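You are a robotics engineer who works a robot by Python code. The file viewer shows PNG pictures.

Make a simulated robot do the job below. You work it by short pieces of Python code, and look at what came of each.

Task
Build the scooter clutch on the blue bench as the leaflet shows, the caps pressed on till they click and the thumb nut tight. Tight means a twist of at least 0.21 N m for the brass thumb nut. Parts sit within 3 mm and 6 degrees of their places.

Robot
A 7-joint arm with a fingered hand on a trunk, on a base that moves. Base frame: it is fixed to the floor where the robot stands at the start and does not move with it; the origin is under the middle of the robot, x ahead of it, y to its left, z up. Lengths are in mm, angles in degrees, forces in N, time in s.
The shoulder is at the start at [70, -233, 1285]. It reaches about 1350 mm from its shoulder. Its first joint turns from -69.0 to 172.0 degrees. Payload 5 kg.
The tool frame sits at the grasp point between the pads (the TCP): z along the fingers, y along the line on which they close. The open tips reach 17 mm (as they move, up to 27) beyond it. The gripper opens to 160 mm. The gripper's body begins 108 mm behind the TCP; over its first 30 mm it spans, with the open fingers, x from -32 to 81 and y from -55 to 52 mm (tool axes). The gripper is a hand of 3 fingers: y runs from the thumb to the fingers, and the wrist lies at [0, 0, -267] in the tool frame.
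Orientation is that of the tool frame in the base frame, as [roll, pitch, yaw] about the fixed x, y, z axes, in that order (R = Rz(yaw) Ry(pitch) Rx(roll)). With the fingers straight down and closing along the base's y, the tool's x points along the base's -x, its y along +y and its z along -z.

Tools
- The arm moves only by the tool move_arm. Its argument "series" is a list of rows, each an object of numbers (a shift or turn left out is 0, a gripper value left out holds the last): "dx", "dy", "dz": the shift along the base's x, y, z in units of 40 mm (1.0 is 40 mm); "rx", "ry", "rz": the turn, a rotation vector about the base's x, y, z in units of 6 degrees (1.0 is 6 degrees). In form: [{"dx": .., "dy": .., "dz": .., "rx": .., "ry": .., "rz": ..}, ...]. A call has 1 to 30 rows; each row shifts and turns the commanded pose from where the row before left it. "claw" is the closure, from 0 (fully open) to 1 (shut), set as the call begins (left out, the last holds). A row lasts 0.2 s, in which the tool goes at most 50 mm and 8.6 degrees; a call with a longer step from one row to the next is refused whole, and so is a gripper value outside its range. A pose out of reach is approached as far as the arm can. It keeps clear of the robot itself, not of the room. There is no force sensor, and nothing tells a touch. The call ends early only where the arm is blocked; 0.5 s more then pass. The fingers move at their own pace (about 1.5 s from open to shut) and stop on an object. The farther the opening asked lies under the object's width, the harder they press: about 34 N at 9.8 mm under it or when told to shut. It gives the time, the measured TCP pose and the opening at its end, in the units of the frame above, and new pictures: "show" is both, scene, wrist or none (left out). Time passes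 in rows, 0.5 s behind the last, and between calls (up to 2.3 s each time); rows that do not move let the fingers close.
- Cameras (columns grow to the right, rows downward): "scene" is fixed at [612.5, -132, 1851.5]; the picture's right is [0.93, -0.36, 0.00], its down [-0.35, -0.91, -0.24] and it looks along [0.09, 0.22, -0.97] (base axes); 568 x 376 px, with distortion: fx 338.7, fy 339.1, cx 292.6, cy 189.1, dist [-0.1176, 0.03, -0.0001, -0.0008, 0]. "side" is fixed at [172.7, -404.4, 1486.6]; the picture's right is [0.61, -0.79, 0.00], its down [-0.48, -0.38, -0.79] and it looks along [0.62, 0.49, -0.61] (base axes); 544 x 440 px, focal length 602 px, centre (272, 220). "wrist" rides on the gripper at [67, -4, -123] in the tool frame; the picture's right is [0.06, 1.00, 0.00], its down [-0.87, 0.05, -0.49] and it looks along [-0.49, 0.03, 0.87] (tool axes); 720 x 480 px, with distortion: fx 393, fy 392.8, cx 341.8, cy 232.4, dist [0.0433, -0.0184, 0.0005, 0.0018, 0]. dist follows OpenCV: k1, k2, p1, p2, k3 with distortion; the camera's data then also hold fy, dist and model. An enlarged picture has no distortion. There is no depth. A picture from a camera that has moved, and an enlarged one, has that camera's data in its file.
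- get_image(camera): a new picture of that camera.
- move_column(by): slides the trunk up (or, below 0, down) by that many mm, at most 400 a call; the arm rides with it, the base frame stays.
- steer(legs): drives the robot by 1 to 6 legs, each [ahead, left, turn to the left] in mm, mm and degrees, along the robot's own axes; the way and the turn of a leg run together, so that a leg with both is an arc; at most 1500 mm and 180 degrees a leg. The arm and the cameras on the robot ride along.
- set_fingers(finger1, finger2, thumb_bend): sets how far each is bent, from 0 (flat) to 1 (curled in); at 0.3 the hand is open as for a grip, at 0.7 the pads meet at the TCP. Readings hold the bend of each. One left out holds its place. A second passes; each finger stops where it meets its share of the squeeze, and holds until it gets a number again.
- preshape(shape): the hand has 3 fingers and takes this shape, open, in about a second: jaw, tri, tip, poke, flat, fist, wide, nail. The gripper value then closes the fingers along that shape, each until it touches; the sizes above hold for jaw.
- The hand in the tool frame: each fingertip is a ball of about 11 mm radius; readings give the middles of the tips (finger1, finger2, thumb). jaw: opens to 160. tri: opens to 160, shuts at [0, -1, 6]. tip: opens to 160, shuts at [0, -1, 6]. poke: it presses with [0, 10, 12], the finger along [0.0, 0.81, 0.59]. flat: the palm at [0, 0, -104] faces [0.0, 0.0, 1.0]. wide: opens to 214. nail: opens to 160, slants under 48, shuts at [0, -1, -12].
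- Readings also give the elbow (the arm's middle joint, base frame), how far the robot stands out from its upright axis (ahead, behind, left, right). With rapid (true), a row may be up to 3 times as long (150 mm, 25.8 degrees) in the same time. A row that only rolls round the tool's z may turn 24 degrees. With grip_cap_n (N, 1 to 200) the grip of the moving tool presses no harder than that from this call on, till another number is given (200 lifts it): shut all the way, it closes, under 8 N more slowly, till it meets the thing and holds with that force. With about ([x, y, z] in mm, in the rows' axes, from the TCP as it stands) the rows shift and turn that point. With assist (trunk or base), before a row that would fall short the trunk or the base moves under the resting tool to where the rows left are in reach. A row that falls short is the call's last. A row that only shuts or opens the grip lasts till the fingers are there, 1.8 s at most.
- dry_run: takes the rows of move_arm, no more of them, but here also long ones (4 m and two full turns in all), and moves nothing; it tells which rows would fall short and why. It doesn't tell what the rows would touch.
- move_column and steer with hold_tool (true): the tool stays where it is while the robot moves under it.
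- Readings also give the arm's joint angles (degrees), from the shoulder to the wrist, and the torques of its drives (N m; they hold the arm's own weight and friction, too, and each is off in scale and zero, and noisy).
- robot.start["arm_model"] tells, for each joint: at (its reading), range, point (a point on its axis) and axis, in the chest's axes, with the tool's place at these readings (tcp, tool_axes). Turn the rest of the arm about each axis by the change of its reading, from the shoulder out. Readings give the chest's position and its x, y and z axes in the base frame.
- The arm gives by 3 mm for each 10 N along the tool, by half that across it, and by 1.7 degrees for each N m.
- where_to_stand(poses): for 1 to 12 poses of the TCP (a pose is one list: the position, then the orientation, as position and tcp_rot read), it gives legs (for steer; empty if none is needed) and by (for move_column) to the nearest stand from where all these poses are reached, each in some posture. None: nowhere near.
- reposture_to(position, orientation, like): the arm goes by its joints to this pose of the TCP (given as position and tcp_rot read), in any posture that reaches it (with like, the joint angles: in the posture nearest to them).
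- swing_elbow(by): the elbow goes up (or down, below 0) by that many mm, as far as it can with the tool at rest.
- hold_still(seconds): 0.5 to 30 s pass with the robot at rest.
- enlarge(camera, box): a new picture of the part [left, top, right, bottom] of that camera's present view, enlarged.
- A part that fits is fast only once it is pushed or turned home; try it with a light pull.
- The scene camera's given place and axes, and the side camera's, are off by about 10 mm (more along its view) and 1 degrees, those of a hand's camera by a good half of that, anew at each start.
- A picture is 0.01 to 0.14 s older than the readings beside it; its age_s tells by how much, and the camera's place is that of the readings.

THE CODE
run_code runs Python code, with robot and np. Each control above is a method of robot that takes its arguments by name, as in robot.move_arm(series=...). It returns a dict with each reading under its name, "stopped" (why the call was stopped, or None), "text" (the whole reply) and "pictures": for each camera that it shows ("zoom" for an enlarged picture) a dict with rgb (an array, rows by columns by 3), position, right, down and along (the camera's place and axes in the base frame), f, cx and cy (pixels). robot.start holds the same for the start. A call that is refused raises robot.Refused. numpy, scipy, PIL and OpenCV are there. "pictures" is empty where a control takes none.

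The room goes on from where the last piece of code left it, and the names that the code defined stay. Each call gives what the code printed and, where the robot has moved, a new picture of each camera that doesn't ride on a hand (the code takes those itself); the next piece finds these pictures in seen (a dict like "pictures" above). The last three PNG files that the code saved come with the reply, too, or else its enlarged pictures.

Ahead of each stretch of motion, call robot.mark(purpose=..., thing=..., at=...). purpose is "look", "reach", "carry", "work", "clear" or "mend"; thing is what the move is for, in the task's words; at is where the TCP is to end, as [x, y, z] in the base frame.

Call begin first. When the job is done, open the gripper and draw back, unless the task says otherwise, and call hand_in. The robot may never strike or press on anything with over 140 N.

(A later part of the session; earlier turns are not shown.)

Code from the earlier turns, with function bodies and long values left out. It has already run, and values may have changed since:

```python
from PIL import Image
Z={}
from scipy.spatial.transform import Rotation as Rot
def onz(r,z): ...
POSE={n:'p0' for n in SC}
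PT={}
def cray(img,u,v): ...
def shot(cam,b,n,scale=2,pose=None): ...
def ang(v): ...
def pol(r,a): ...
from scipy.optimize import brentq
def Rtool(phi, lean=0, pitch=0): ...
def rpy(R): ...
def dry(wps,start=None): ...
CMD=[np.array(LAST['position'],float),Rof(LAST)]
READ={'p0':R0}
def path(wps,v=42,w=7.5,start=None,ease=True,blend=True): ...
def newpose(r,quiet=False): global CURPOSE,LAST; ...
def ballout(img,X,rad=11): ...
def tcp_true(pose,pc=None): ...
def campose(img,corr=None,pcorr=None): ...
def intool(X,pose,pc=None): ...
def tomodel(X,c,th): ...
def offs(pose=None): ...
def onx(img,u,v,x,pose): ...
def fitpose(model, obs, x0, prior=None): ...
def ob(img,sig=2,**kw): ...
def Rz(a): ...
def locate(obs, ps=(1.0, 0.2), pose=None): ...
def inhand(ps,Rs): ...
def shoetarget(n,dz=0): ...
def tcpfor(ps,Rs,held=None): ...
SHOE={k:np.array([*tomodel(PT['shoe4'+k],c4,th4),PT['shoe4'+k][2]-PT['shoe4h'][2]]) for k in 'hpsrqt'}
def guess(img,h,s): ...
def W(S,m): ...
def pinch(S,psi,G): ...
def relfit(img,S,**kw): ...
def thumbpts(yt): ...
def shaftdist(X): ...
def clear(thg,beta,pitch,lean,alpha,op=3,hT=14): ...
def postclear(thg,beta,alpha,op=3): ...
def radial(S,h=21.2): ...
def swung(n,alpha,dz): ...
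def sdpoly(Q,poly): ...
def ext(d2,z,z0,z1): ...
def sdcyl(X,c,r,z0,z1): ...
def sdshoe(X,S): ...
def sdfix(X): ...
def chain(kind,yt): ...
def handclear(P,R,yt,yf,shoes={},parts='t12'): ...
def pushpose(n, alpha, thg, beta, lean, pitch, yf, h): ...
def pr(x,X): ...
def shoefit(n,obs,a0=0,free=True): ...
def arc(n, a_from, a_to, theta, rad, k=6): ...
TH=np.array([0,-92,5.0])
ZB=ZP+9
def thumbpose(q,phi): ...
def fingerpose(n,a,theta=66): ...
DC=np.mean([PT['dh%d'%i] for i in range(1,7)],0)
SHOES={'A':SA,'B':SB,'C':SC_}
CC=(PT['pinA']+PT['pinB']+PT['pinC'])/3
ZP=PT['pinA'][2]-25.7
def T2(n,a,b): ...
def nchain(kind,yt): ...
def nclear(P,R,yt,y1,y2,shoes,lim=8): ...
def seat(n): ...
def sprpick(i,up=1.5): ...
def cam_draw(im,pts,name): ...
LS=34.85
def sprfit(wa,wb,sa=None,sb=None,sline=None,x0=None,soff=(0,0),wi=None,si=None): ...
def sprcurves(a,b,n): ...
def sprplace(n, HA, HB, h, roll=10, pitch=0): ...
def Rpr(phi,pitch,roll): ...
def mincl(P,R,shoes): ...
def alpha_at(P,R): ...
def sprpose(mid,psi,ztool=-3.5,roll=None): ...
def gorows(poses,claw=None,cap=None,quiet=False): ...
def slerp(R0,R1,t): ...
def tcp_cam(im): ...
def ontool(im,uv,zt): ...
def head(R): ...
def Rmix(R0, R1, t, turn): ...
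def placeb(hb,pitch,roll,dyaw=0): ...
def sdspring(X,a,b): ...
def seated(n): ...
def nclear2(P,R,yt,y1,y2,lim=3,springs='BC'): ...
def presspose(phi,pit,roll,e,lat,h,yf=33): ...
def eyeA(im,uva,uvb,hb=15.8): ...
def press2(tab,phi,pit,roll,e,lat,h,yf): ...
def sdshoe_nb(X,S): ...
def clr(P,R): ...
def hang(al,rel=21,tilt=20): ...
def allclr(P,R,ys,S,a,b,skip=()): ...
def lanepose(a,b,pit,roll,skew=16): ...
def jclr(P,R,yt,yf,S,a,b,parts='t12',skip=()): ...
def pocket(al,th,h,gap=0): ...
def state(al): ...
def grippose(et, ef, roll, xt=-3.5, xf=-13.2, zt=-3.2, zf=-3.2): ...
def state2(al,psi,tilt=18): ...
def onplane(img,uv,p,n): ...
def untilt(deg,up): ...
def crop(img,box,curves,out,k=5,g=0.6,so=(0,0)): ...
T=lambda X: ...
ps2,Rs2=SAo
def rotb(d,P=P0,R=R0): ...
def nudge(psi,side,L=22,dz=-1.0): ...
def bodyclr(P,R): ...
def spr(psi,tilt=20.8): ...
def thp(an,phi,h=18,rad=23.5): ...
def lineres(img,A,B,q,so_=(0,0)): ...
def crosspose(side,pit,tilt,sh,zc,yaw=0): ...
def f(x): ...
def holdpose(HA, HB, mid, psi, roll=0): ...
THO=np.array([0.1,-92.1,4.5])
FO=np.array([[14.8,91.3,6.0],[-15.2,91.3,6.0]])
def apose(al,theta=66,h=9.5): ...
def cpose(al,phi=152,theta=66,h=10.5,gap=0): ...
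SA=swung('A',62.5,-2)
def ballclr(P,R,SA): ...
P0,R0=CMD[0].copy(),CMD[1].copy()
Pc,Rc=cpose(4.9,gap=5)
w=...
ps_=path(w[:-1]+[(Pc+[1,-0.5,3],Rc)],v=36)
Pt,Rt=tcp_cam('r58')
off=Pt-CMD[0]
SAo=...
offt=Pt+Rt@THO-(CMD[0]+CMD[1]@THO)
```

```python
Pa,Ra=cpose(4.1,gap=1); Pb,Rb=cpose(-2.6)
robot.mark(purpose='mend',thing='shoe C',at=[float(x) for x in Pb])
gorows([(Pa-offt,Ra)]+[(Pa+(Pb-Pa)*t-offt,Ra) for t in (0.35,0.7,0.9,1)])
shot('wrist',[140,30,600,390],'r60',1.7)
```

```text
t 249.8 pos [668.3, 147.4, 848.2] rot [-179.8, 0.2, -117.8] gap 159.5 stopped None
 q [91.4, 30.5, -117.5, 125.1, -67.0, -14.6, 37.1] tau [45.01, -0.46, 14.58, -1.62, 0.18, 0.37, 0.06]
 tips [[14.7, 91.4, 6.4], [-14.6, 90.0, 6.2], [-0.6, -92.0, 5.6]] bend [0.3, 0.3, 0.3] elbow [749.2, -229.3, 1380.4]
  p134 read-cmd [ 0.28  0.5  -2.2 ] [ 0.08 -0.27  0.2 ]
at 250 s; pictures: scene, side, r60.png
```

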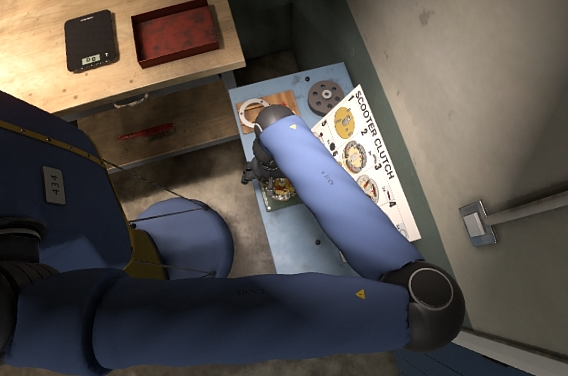

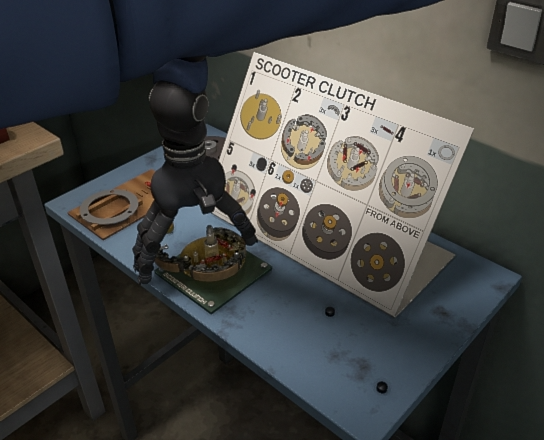

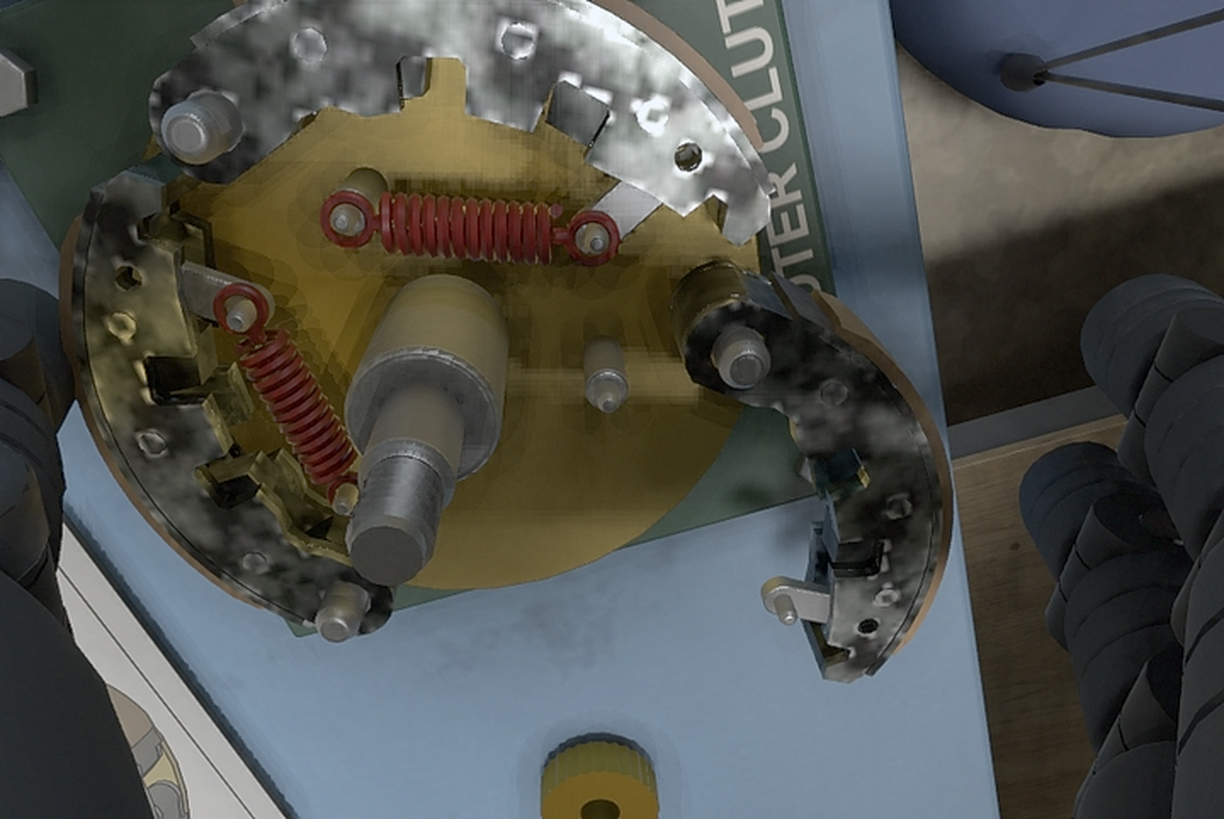

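```python
locate(ob('r60',2,pinC=(334,630),postA=(609,404),pinA=(745,371),postB=(341,224),pinB=(184,135),postC=(340,509)),ps=(1.5,0.15))
Pt,Rt=tcp_cam('r60'); off=Pt-CMD[0]; print('off',off,Rot.from_matrix(Rt@CMD[1].T).as_rotvec(degrees=True))
SHOES['C'],alC=shoefit('C',ob('r60',2,s=(127,276),t=(122,325),r=(151,442),q=(254,561),p=(233,324)),a0=-1)
SHOES['B'],alB=shoefit('B',ob('r60',2,s=(688,156),t=(652,114),r=(518,39),q=(308,45),p=(597,243)),a0=-1)
```

```text
locate [ 0.31 -0.48 -0.42  0.01 -0.02  0.06] res [ 0.12  0.46 -0.72  0.51  0.46 -0.97 -0.65 -0.25  0.42  0.4   0.22 -0.26]
true-cmd (array([ 0.58,  0.02, -2.62]), array([ 0.09, -0.29,  0.26]))
off [ 0.06  1.05 -1.93] [ 0.09 -0.29  0.26]
fit rms 0.5 max 1.1 dx [-1.3   1.53 -0.14 -0.07  1.1  -2.04] sd [0.43 0.35 0.48 0.78 0.78 0.5 ]
shoe C alpha -3.0 hole-pin [-0.22  0.28] z -0.84 tilt [0.67 0.87] tab-post 34.04 lining r max 56.2
fit rms 0.27 max 0.55 dx [-1.42 -0.2  -0.19  0.32 -0.46  1.04] sd [0.2  0.21 0.46 0.86 0.91 0.35]
shoe B alpha 0.0 hole-pin [-0.6  -0.02] z -0.36 tilt [0.52 0.21] tab-post 35.49 lining r max 59.1
at 250 s; pictures: none, as the robot has not moved
```

```python
offm=np.array([-0.5,0.8,-1.3])
w=[(P-offm,R) for P,R in [apose(al) for al in (66,58,50,42,34,26,18,10,4)]]
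robot.mark(purpose='mend',thing='shoe A',at=[float(x) for x in apose(-1)[0]])
p1=path(w[:1],v=12,w=4,ease=True); p2=path(w[1:],v=5,w=5,start=w[0]); print(len(p1),len(p2))
for P,R in p1: print(ballclr(P+offm,R,SA)[0])
gorows(p1[:-1]+p2)
shot('wrist',[140,30,600,390],'r61',1.7); shot('side',[140,205,270,305],'r62',2)
```

```text
6 16
{'plate': array([49.6, 51.7,  7.4]), 'A': array([24.1, 14.4, 96.6]), 'C': array([120.1, 112.4,   2.7])}
{'plate': array([45.6, 50.3, 12.2]), 'A': array([ 18.7,  11.2, 102.1]), 'C': array([114.9, 109.2,   7.9])}
{'plate': array([41.7, 48.9, 18.6]), 'A': array([ 13.1,   8.1, 108.3]), 'C': array([109.6, 106. ,  14.9])}
{'leaf': array([180.8, 174. ,  23.9]), 'A': array([  7.3,   5.2, 115.3]), 'C': array([104.2, 102.8,  23.1])}
{'leaf': array([177.8, 171.6,  20.2]), 'A': array([  3.7,   3.4, 119.8])}
{'leaf': array([176.6, 170.6,  18.6]), 'A': array([  2.2,   2.6, 121.7])}
t 254.4 pos [691.6, 112.4, 850.1] rot [179.9, 0.0, -169.0] gap 159.4 stopped None
 q [90.0, 35.8, -114.9, 123.9, -69.1, -13.8, 82.3] tau [44.85, -1.37, 15.32, -1.97, -0.08, 0.4, 0.0]
 tips [[15.3, 89.9, 5.4], [-15.7, 90.7, 7.3], [-0.6, -92.0, 5.6]] bend [0.3, 0.3, 0.3] elbow [731.6, -279.4, 1368.3]
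  p135 read-cmd [-1.63  0.21 -0.72] [ 0.1   0.02 -0.09]
at 254 s; pictures: scene, side, r61.png, r62.png
```

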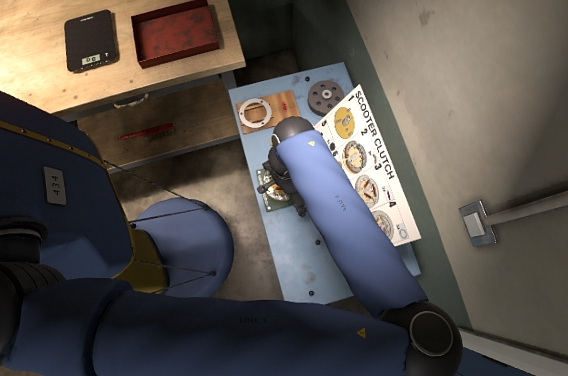

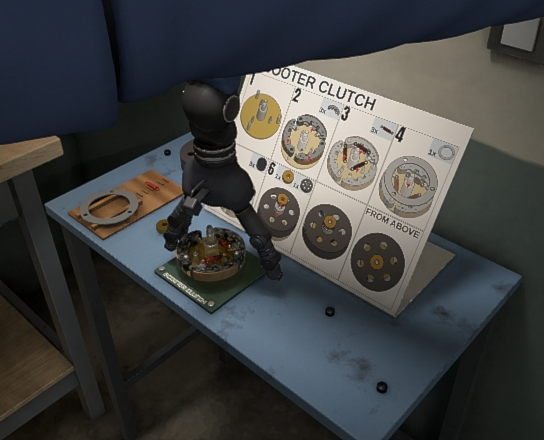

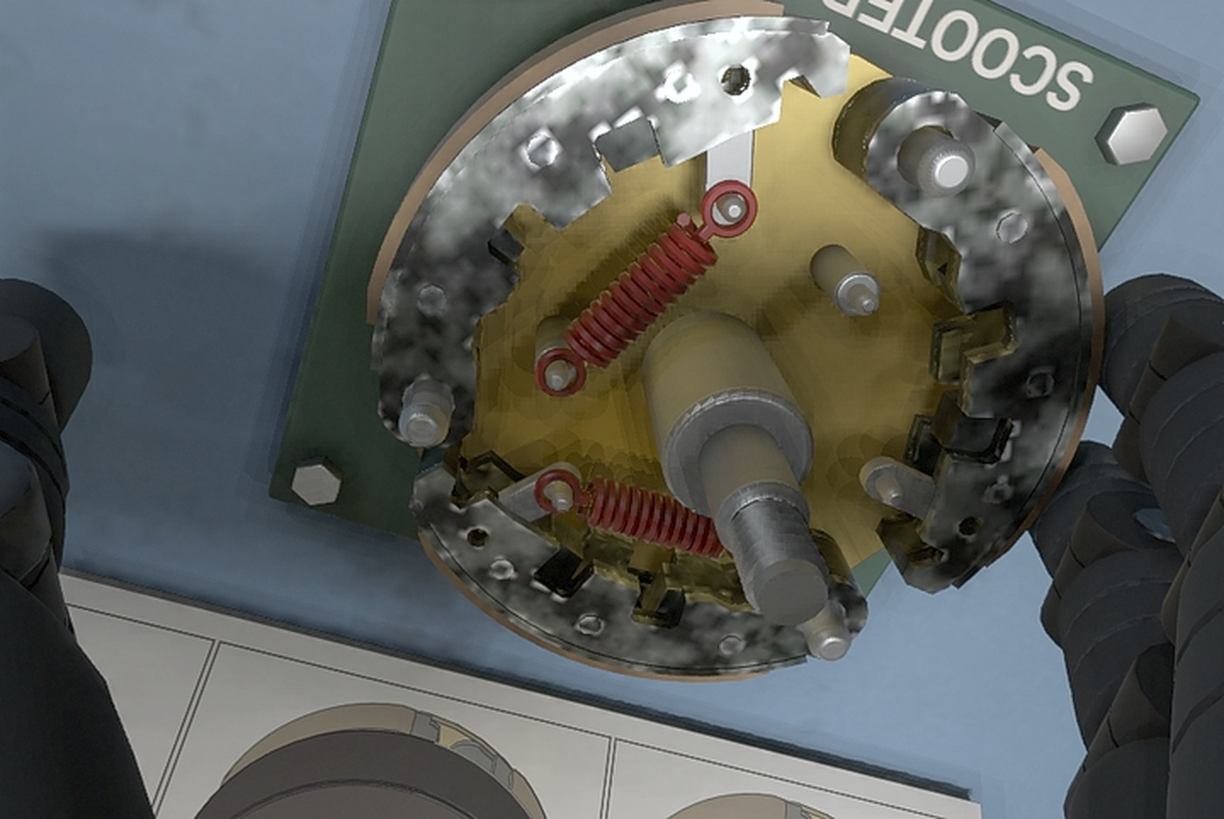

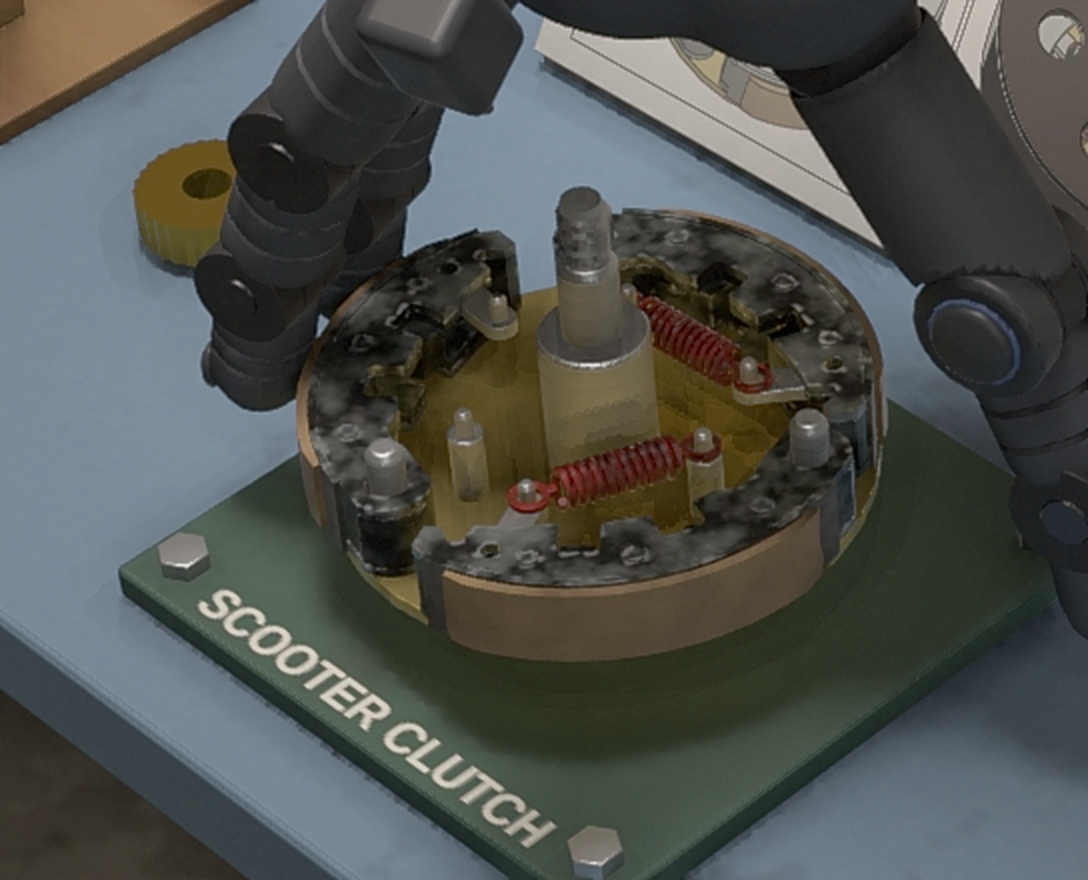

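```python
locate(ob('r61',2,pinC=(833,647),postA=(869,302),pinA=(950,171),postB=(557,381),pinB=(421,426)),ps=(1.5,0.15))
Pt,Rt=tcp_cam('r61'); off=Pt-CMD[0]; print('off',off,Rot.from_matrix(Rt@CMD[1].T).as_rotvec(degrees=True))
SHOES['A'],alA=shoefit('A',ob('r61',2,s=(967,525),t=(1000,491),r=(1040,382),q=(1012,227),p=(895,498)),a0=4)
_=shoefit('C',ob('r61',2,s=(477,538),t=(502,570),r=(589,623),q=(731,644),p=(562,505)),a0=-3)
_=shoefit('B',ob('r61',2,s=(736,78),t=(678,82),r=(541,149),q=(430,297),p=(734,210)),a0=0)
```

```text
locate [ 2.21  0.7  -0.4  -0.02  0.01 -0.02] res [-0.54 -0.21 -0.51  1.05  0.33 -0.6   0.15 -0.73  0.47  0.82]
true-cmd (array([ 0.58,  0.91, -1.13]), array([ 0.08,  0.03, -0.1 ]))
off [-1.44 -0.03 -1.04] [ 0.08  0.03 -0.1 ]
fit rms 0.43 max 1.14 dx [-0.81 -2.9  -0.09 -0.37  0.33 -3.  ] sd [0.39 0.42 0.47 0.7  0.85 0.54]
shoe A alpha 1.0 hole-pin [-0.2  -0.55] z 0.1 tilt [ 0.44 -0.22] tab-post 34.57 lining r max 58.8
fit rms 0.21 max 0.44 dx [-0.27  0.46 -0.06 -0.3   0.44 -0.05] sd [0.5  0.41 0.48 0.78 0.73 0.59]
shoe C alpha -3.0 hole-pin [-0.24  0.43] z -0.49 tilt [0.05 0.53] tab-post 33.88 lining r max 56.2
fit rms 0.29 max 0.72 dx [-0.46 -0.21 -0.04  0.14 -0.01 -0.07] sd [0.24 0.26 0.45 0.82 0.92 0.4 ]
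shoe B alpha -0.1 hole-pin [-0.52 -0.22] z -0.15 tilt [0.04 0.14] tab-post 35.30 lining r max 59.0
at 254 s; pictures: none, as the robot has not moved
```

```python
P0,R0=CMD[0].copy(),CMD[1].copy(); uy_=R0[:,1]
gorows([(P0-uy_*1.3,R0)]*2,quiet=True)
robot.mark(purpose='clear',thing='shoe A',at=[float(x) for x in P0+uy_*8+[0,0,30]])
gorows([(P0+uy_*2,R0),(P0+uy_*7+[0,0,8],R0),(P0+uy_*14+[0,0,30],R0)])
shot('wrist',[140,10,600,370],'r63',1.7); shot('side',[115,165,185,215],'r64',2)
```

```text
p136 read-cmd [-1.68  1.08 -0.92] [0.1  0.02 0.01]
t 256.0 pos [688.7, 127.3, 879.3] rot [-180.0, 0.1, -168.9] gap 159.5 stopped None
 q [92.2, 34.5, -113.8, 125.3, -70.4, -11.6, 85.2] tau [44.3, -0.71, 15.57, -2.41, 0.21, 0.43, 0.01]
 tips [[15.1, 90.8, 6.7], [-15.7, 90.7, 7.3], [-0.6, -92.0, 5.6]] bend [0.3, 0.3, 0.3] elbow [736.1, -265.2, 1390.2]
  p137 read-cmd [-1.84  1.37 -1.52] [ 0.02 -0.1   0.01]
at 256 s; pictures: scene, side, r63.png, r64.png
```

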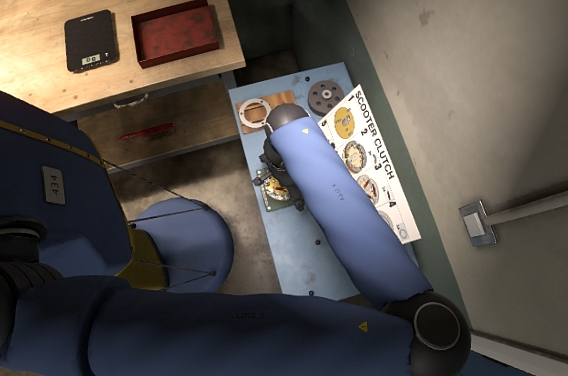

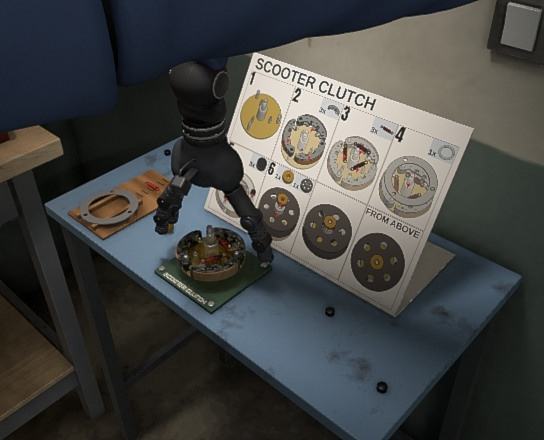

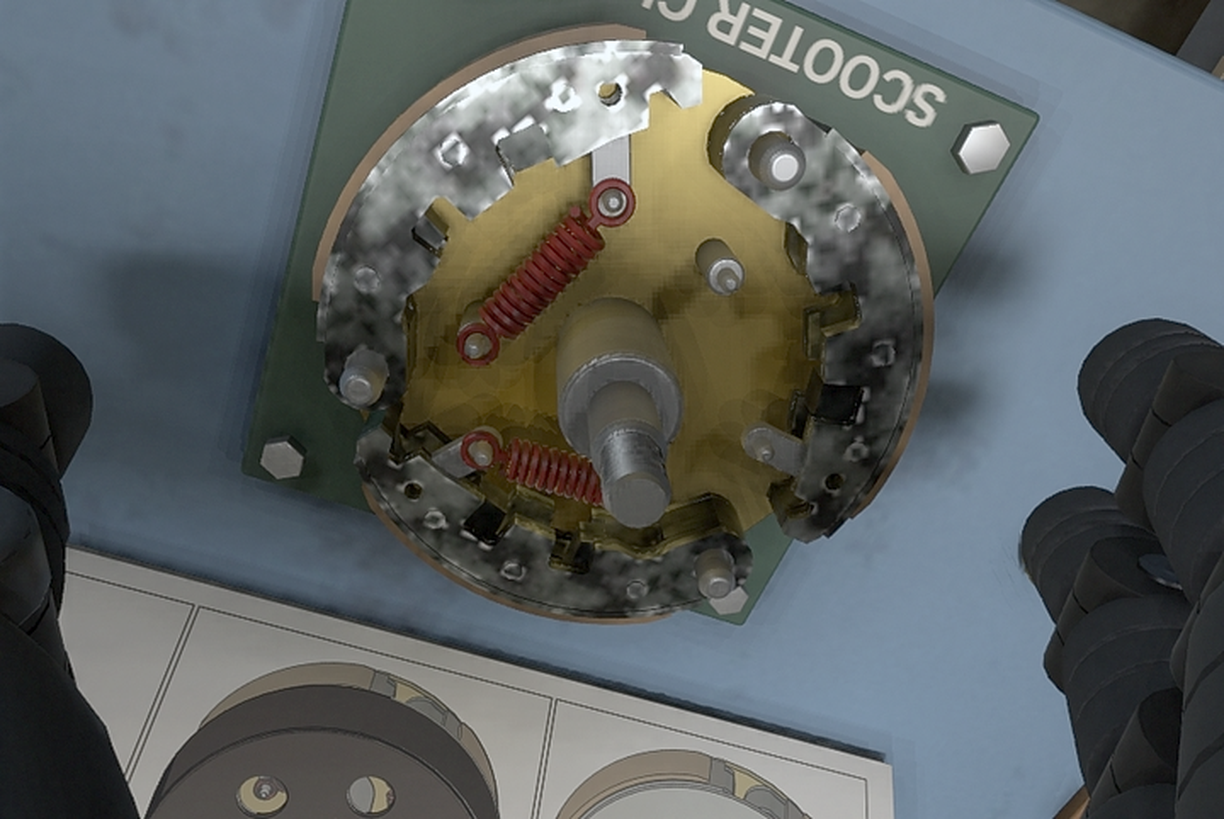

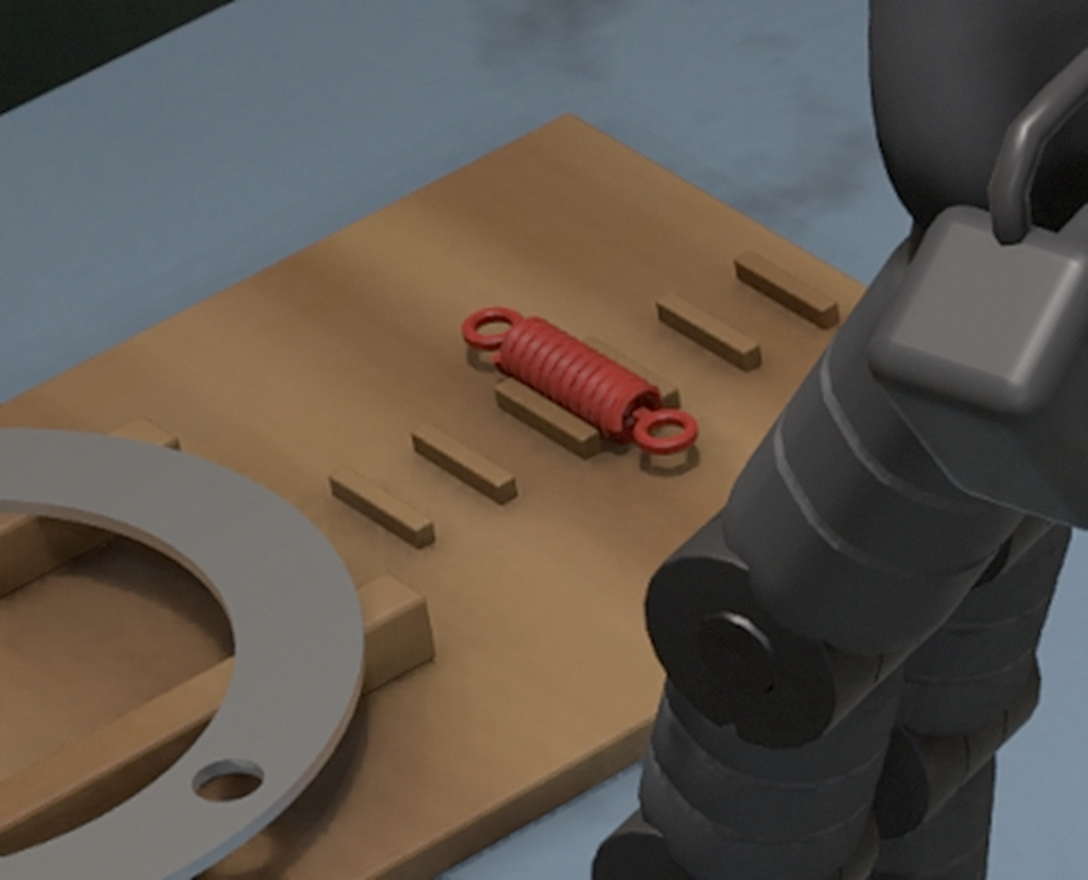

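```python
locate(ob('r63',2,pinC=(717,582),postA=(729,284),pinA=(785,167),postB=(474,350),pinB=(357,387)),ps=(1.5,0.15))
SHOES['A'],alA=shoefit('A',ob('r63',2,s=(834,482),t=(855,450),r=(882,353),q=(848,216),p=(767,454)),a0=0)
print([(k,POSE[k]) for k in Z if POSE.get(k) in ['p%d'%i for i in (62,63,64,65,66,67,73,74,75,76,77,83,84,85,86,87)]])
for i in (64,65,66,67,74,75,76,77,84,85,86,87):
    r=READ['p%d'%i]; print(i,r['clock'],r['position'],r['tcp_rot'],r['fingertips'])
```

```text
locate [-0.31  1.1   1.06  0.03 -0.03  0.03] res [ 0.17  1.75  0.47 -0.43 -0.9  -0.25 -0.28 -0.71  0.81  0.29]
true-cmd (array([-2.14,  2.47, -0.46]), array([ 0.05, -0.13,  0.04]))
fit rms 0.25 max 0.54 dx [-0.27  0.27 -0.01 -0.12 -0.23  0.66] sd [0.42 0.35 0.48 0.8  0.92 0.53]
shoe A alpha 0.7 hole-pin [-0.42 -0.24] z -0.22 tilt [0.05 0.25] tab-post 34.46 lining r max 58.8
[('w62', 'p62'), ('s62', 'p62'), ('s62n', 'p62'), ('w62n', 'p62'), ('w62s', 'p62'), ('w64', 'p64'), ('s64', 'p64'), ('w64b', 'p64'), ('s64b', 'p64'), ('w65', 'p65'), ('s65', 'p65'), ('w66', 'p66'), ('s66', 'p66'), ('w67', 'p67'), ('s67', 'p67'), ('w67b', 'p67'), ('s67b', 'p67'), ('sc67', 'p67'), ('w73', 'p73'), ('s73', 'p73'), ('w74', 'p74'), ('s74', 'p74'), ('w75', 'p75'), ('s75', 'p75'), ('w76', 'p76'), ('w77', 'p77'), ('w77b', 'p77'), ('s77b', 'p77'), ('w84', 'p84'), ('s84', 'p84'), ('w85', 'p85'), ('w86', 'p86'), ('s86b', 'p86'), ('w87', 'p87'), ('w87b', 'p87'), ('s87b', 'p87')]
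64 117.4 [823.3, 386.1, 817.5] [177.3, -9.4, 9.9] [[15.4, 32.9, -11.1], [-15.5, 32.8, -12.0], [0.0, -34.3, -13.4]]
65 118.7 [822.7, 386.6, 808.2] [177.3, -9.4, 9.9] [[15.4, 32.9, -11.1], [-15.5, 32.8, -12.0], [0.3, -35.3, -12.5]]
66 120.0 [822.7, 386.6, 808.2] [177.3, -9.4, 9.9] [[15.5, 15.8, -12.1], [-14.7, 27.4, -11.9], [-0.2, -30.1, -12.4]]
67 121.8 [820.9, 386.3, 817.2] [177.3, -9.5, 9.9] [[14.7, 6.1, -12.6], [-15.2, 26.7, -11.4], [0.5, -24.7, -14.0]]
74 137.0 [797.7, 389.2, 817.4] [177.4, -9.6, 11.3] [[14.6, 33.2, -12.6], [-15.1, 32.9, -12.0], [-0.1, -34.3, -13.3]]
75 138.0 [797.7, 388.8, 809.2] [177.4, -9.5, 11.3] [[14.6, 33.2, -12.6], [-15.1, 32.9, -12.0], [-0.1, -34.3, -13.3]]
76 139.1 [797.7, 388.8, 809.3] [177.4, -9.5, 11.3] [[15.2, 20.1, -11.8], [-15.7, 28.4, -11.9], [-0.3, -32.0, -13.1]]
77 141.0 [796.5, 388.8, 810.2] [177.4, -9.5, 11.3] [[15.0, 6.8, -12.9], [-15.3, 29.0, -10.8], [-0.3, -24.3, -12.9]]
84 155.8 [773.7, 392.4, 817.9] [177.5, -9.4, 11.4] [[15.4, 33.2, -12.0], [-14.4, 33.1, -12.0], [-0.3, -35.3, -13.4]]
85 157.0 [772.5, 391.6, 807.2] [177.5, -9.4, 11.4] [[15.4, 33.2, -12.0], [-14.4, 33.1, -12.0], [-0.3, -35.3, -13.4]]
86 159.7 [770.7, 390.8, 809.4] [177.3, -9.5, 11.3] [[15.4, 6.2, -12.7], [-15.1, 25.8, -12.2], [-0.3, -25.7, -12.5]]
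87 161.0 [772.4, 390.0, 819.0] [177.3, -9.5, 11.3] [[14.8, 7.0, -12.0], [-15.0, 24.9, -12.0], [0.7, -23.9, -13.2]]
at 256 s; pictures: none, as the robot has not moved
```

```python
def sheet(keys,out,cols=2,w=612,g=0.7):
    ims=[]
    for k in keys:
        a_=np.asarray(Z[k]['rgb']); im=Image.fromarray((255*(a_/255.)**g).astype(np.uint8)); ims.append(im.resize((w,int(w*im.height/im.width)),Image.LANCZOS))
    h=max(i.height for i in ims); M=Image.new('RGB',(w*cols,h*((len(ims)+cols-1)//cols)))
    for i,im in enumerate(ims): M.paste(im,(w*(i%cols),h*(i//cols)))
    M.save(out)
sheet(['w65','w66','w75','w77','w85','w86'],'cmp.png')
print([(k,round(Z[k]['f']),round(Z[k]['cx']),round(Z[k]['cy'])) for k in ['w65','w66','w75','w77','w85','w86']])
```

```text
[('w65', 864, 311, 224), ('w66', 864, 311, 224), ('w75', 864, 311, 224), ('w77', 864, 311, 224), ('w85', 864, 311, 224), ('w86', 864, 311, 224)]
at 256 s; pictures: cmp.png
```

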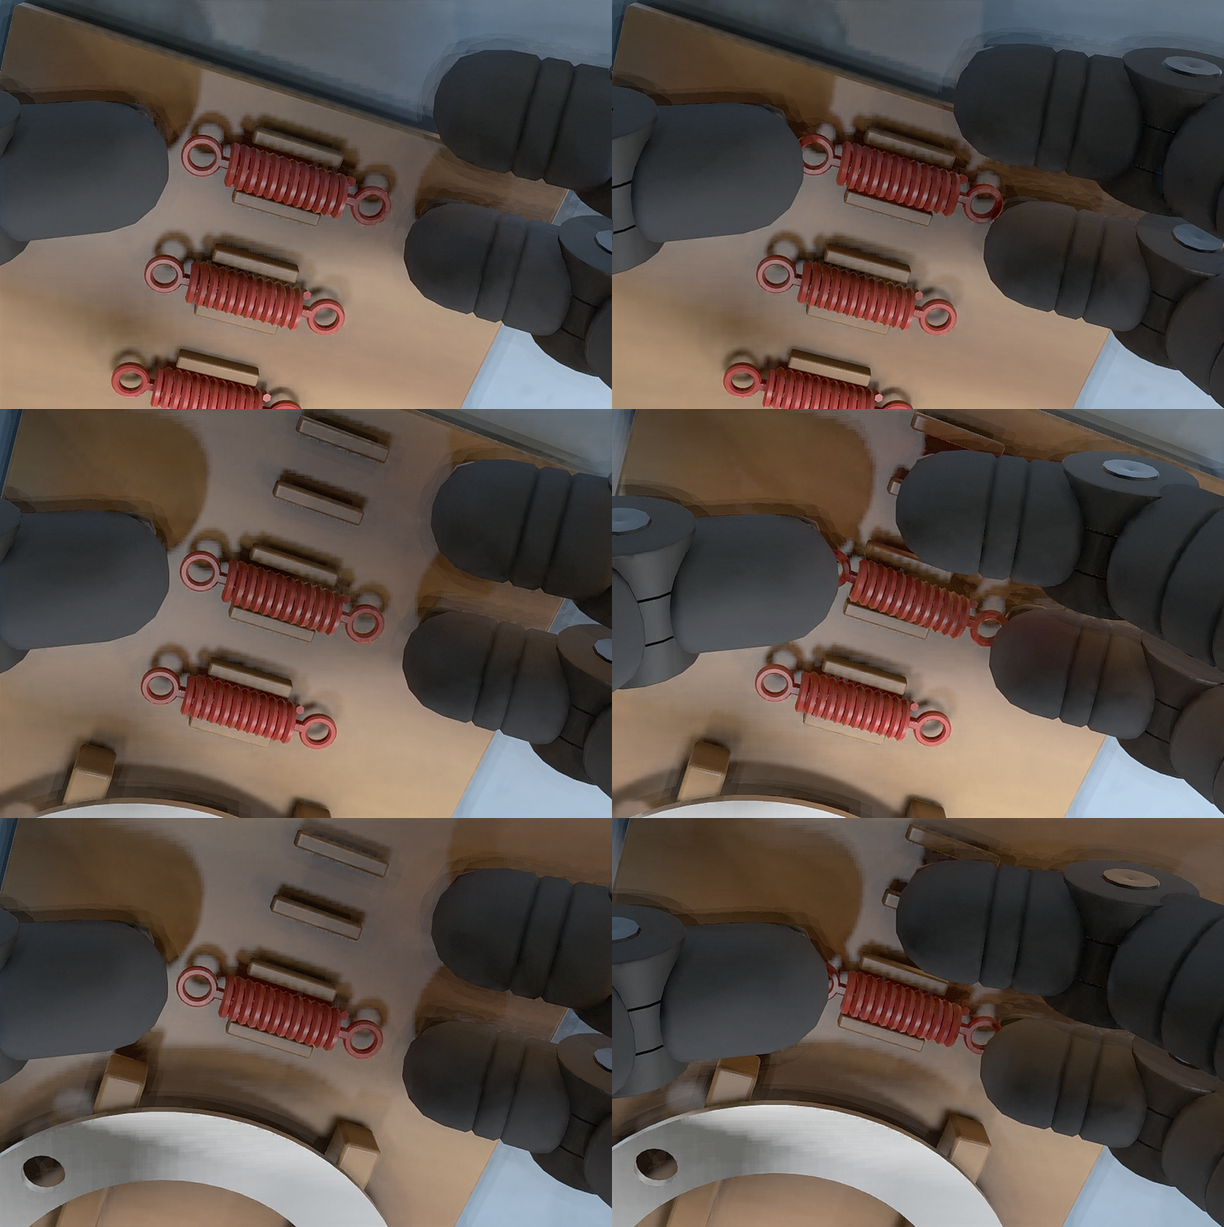

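```python
for k,ua,ub,i in (('w65',(203,155),(371,204),3),('w75',(201,161),(365,214),2),('w85',(197,168),(364,221),1)):
    Pk,Rk=tcp_cam(k); out=[]
    for uv in (ua,ub):
        X=onz(cray(k,uv[0]*2,uv[1]*2),811.65); out.append(Rk.T@(X-Pk))
    # depth from the known length
    z=brentq(lambda z: np.linalg.norm(onz(cray(k,ua[0]*2,ua[1]*2),z)-onz(cray(k,ub[0]*2,ub[1]*2),z))-LS,800,825)
    print(k,Pk,out,'z by length',round(z,2),[Rk.T@(onz(cray(k,uv[0]*2,uv[1]*2),z)-Pk) for uv in (ua,ub)])
```

```text
w65 [822.01 386.25 808.37] [array([ -0.98, -16.76,  -4.28]), array([-9.62, 16.72, -4.13])] z by length 810.6 [array([ -1.47, -16.81,  -3.3 ]), array([-10.18,  16.94,  -3.15])]
w75 [798.59 388.86 810.07] [array([ -3.3 , -17.05,  -2.93]), array([-12.96,  16.27,  -3.02])] z by length 811.0 [array([ -3.61, -17.08,  -2.32]), array([-13.32,  16.39,  -2.42])]
w85 [772.88 391.24 808.33] [array([ -3.86, -17.38,  -4.76]), array([-13.46,  16.2 ,  -4.89])] z by length 811.93 [array([ -3.72, -17.36,  -5.03]), array([-13.3 ,  16.14,  -5.15])]
at 256 s; pictures: none, as the robot has not moved
```

```python
sup=[onz(cray('w85',u*2,v*2),817.5) for u,v in ((107,245),(146,254),(342,308),(379,320))]; print(np.round(sup,1))
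print(onz(cray('r64',150,419),817.5),onz(cray('r64',179,438),817.5),onz(cray('r64',386,575),817.5),onz(cray('r64',427,597),817.5))
RC=np.mean([PT['ringh%d'%i] for i in (1,2,3)],0); print(RC)
def sdboard(X):
    o={}
    ex=np.array([*pol(1,-5),0]); ey=np.array([-ex[1],ex[0],0])
    for nm,(p,q) in (('supN',sup[:2]),('supS',sup[2:])):
        c=(p+q)/2; d=X-c; hw=np.linalg.norm(p-q)/2
        o[nm]=ext(np.hypot(np.maximum(d@ex,0),np.maximum(np.abs(d@ey)-hw,0))+np.minimum(np.maximum(d@ex,np.abs(d@ey)-hw),0),X[:,2],800,817.5)
    o['ring']=sdcyl(X,RC,55,817.5,819.7)
    o['drum']=sdcyl(X,DC,61.5,800,834)
    return o
sa,sb=PT['spr4b'].copy(),PT['spr4a'].copy(); mid=(sa+sb)/2; u=(sb-sa)/np.linalg.norm(sb-sa); sa,sb=mid-u*LS/2,mid+u*LS/2
for roll in (10,13):
    Pp,Rp=grippose(sa,sb,roll,xt=-2.3,xf=-11.5,zt=-3.2,zf=-3.2); print(roll,Pp,head(Rp),rpy(Rp))
    for ys in ((-33.3,31.7,31.7),(-25,15,27),(-25,6,27)):
        out={}
        for k,y in zip('t12',ys):
            C,Rr_=nchain(k,y); X=Pp+C@Rp.T
            for n,v in sdboard(X).items(): out[k+n]=round(float((v-Rr_).min()),1)
            out[k+'low']=round(float((X[:,2]-Rr_).min()),1)
        print(ys,{k:v for k,v in out.items() if v<12 or 'low' in k})
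    print(bodyclr(Pp,Rp))
```

```text
[[748.  420.8 817.5]
 [747.9 413.3 817.5]
 [745.2 373.2 817.5]
 [744.3 365.1 817.5]]
[745.64 418.07 817.5 ] [745.05 412.   817.5 ] [740.69 369.4  817.5 ] [740.58 361.96 817.5 ]
[689.1  396.35 819.4 ]
10 [782.   387.5  809.67] 100.98738441246822 [ 177.33   -9.64 -168.57]
(-33.3, 31.7, 31.7) {'tlow': 807.7, '1supN': 7.0, '1low': 812.6, '2low': 807.6}
(-25, 15, 27) {'tlow': 808.1, '1supN': 7.5, '1ring': 11.0, '1low': 811.9, '2low': 807.4}
(-25, 6, 27) {'tlow': 808.1, '1supN': 8.1, '1ring': 10.2, '1low': 811.4, '2low': 807.4}
{'shaft': 214, 'leaf': 61}
13 [781.91 387.5  810.05] 100.83468045479636 [ 176.51  -12.53 -168.41]
(-33.3, 31.7, 31.7) {'tlow': 807.4, '1supN': 8.4, '1low': 813.8, '2low': 807.3}
(-25, 15, 27) {'tlow': 807.9, '1supN': 9.8, '1low': 812.8, '2low': 807.0}
(-25, 6, 27) {'tlow': 807.9, '1supN': 10.3, '1ring': 11.9, '1low': 812.3, '2low': 807.0}
{'shaft': 215, 'leaf': 61}
at 256 s; pictures: none, as the robot has not moved
```

```python
Pp,Rp=grippose(sa,sb,10,xt=-2.3,xf=-11.5,zt=-3.2,zf=-3.2)
P0,R0=CMD[0].copy(),CMD[1].copy(); offm=np.array([-0.6,0.8,-1.0]); hov=Pp+[0,0,9]-offm
w=[(P0+[0,22,42],R0),(np.array([722,270,915.]),slerp(R0,Rp,0.4)),(hov+[-14,-28,42],slerp(R0,Rp,0.9)),(hov,Rp)]
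ps_=path(w,v=38)
for i,(P,R) in enumerate(ps_):
    g=max(42,160-max(0,i-1)*18)
    print(i,P,g,min(jclr(P,R,-(g+24)/2,(g+21)/2,SHOES['A'],None,None).values()),bodyclr(P,R))
robot.mark(purpose='reach',thing='spring',at=[float(x) for x in Pp])
gorows(ps_[:2],quiet=True); gorows(ps_[2:],claw=1-43/160,cap=20)
shot('wrist',[200,130,530,400],'r65',1.7); shot('side',[115,165,185,215],'r66',2)
```

```text
0 [690.54 134.36 896.91] 160 40.0 {'shaft': 77, 'leaf': 146}
1 [692.3  154.76 922.38] 160 50.6 {'shaft': 103, 'leaf': 158}
2 [701.35 189.87 920.13] 142 26.4 {'shaft': 109, 'leaf': 148}
3 [710.39 224.97 917.88] 124 27.7 {'shaft': 122, 'leaf': 139}
4 [719.44 260.07 915.64] 106 44.0 {'shaft': 141, 'leaf': 130}
5 [732.7  290.36 902.76] 88 60.2 {'shaft': 155, 'leaf': 110}
6 [747.61 318.74 885.69] 70 67.3 {'shaft': 171, 'leaf': 87}
7 [762.52 347.12 868.63] 52 49.6 {'shaft': 192, 'leaf': 64}
8 [774.35 370.2  844.42] 42 36.9 {'shaft': 205, 'leaf': 47}
9 [780.17 381.84 826.95] 42 41.3 {'shaft': 212, 'leaf': 59}
10 [782.6  386.7  819.67] 42 44.4 {'shaft': 215, 'leaf': 61}
  p138 read-cmd [-1.5   2.44 -3.18] [-0.11 -0.24  0.01]
t 259.0 pos [780.1, 388.6, 819.7] rot [177.5, -9.8, -168.5] gap 47.6 stopped None
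 q [86.7, 7.3, -111.7, 87.1, -67.7, 7.6, 76.5] tau [54.28, -1.11, 17.53, -4.25, 0.23, 0.69, 0.06]
 tips [[14.6, 31.3, -12.2], [-14.4, 30.5, -12.5], [-1.0, -34.4, -7.8]] bend [0.64, 0.64, 0.5] elbow [779.3, -2.4, 1342.1]
  p139 read-cmd [-2.5   1.9   0.03] [-0.19  0.12  0.09]
at 259 s; pictures: scene, side, r65.png, r66.png
```

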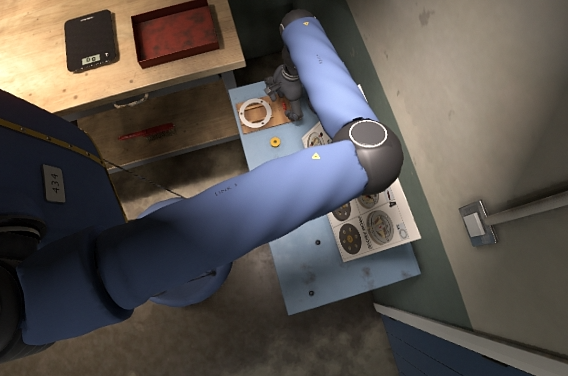

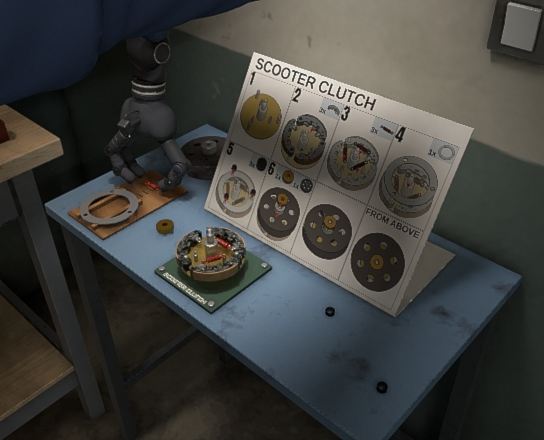

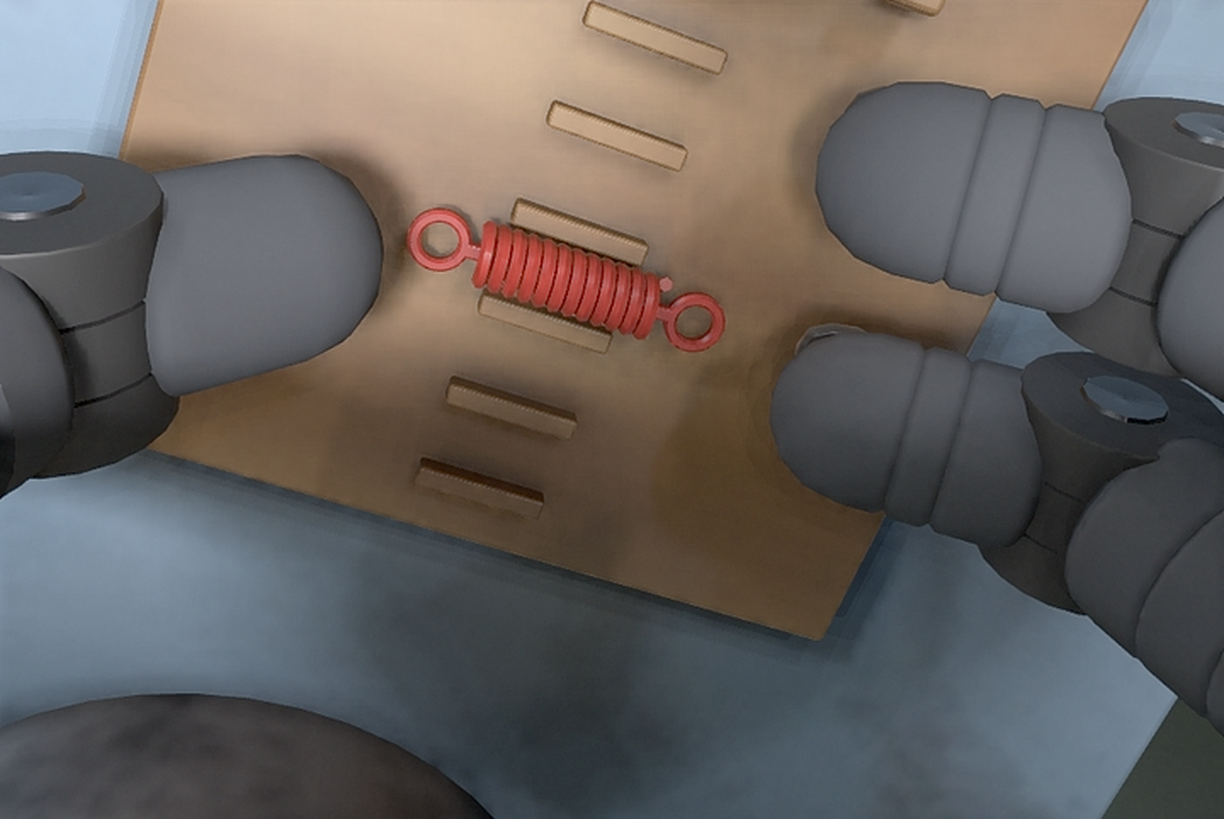

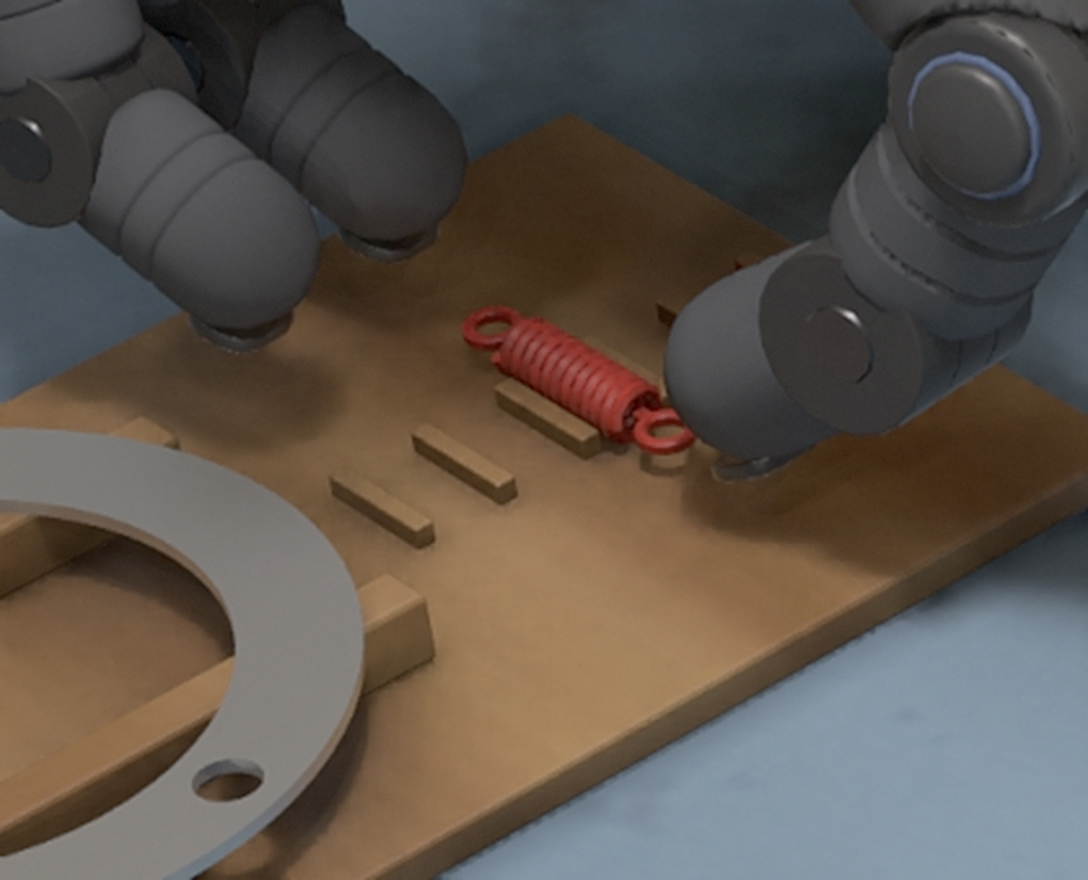

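```python
r=robot.hold_still(seconds=0.8); newpose(r)
shot('wrist',[200,130,530,400],'r67',1.7); shot('side',[115,165,185,215],'r68',2)
```

```text
t 259.8 pos [781.2, 387.8, 818.5] rot [177.5, -9.6, -168.5] gap 41.6 stopped None
 q [86.7, 7.3, -111.6, 87.3, -67.7, 7.5, 76.6] tau [55.04, -1.02, 17.73, -4.88, 0.03, 0.66, 0.09]
 tips [[14.6, 31.3, -12.2], [-14.9, 31.6, -11.0], [-0.5, -34.7, -12.9]] bend [0.64, 0.64, 0.5] elbow [779.7, -5.6, 1338.1]
  p140 read-cmd [-1.4   1.1  -1.17] [-0.15 -0.07  0.09]
at 260 s; pictures: scene, side, r67.png, r68.png
```

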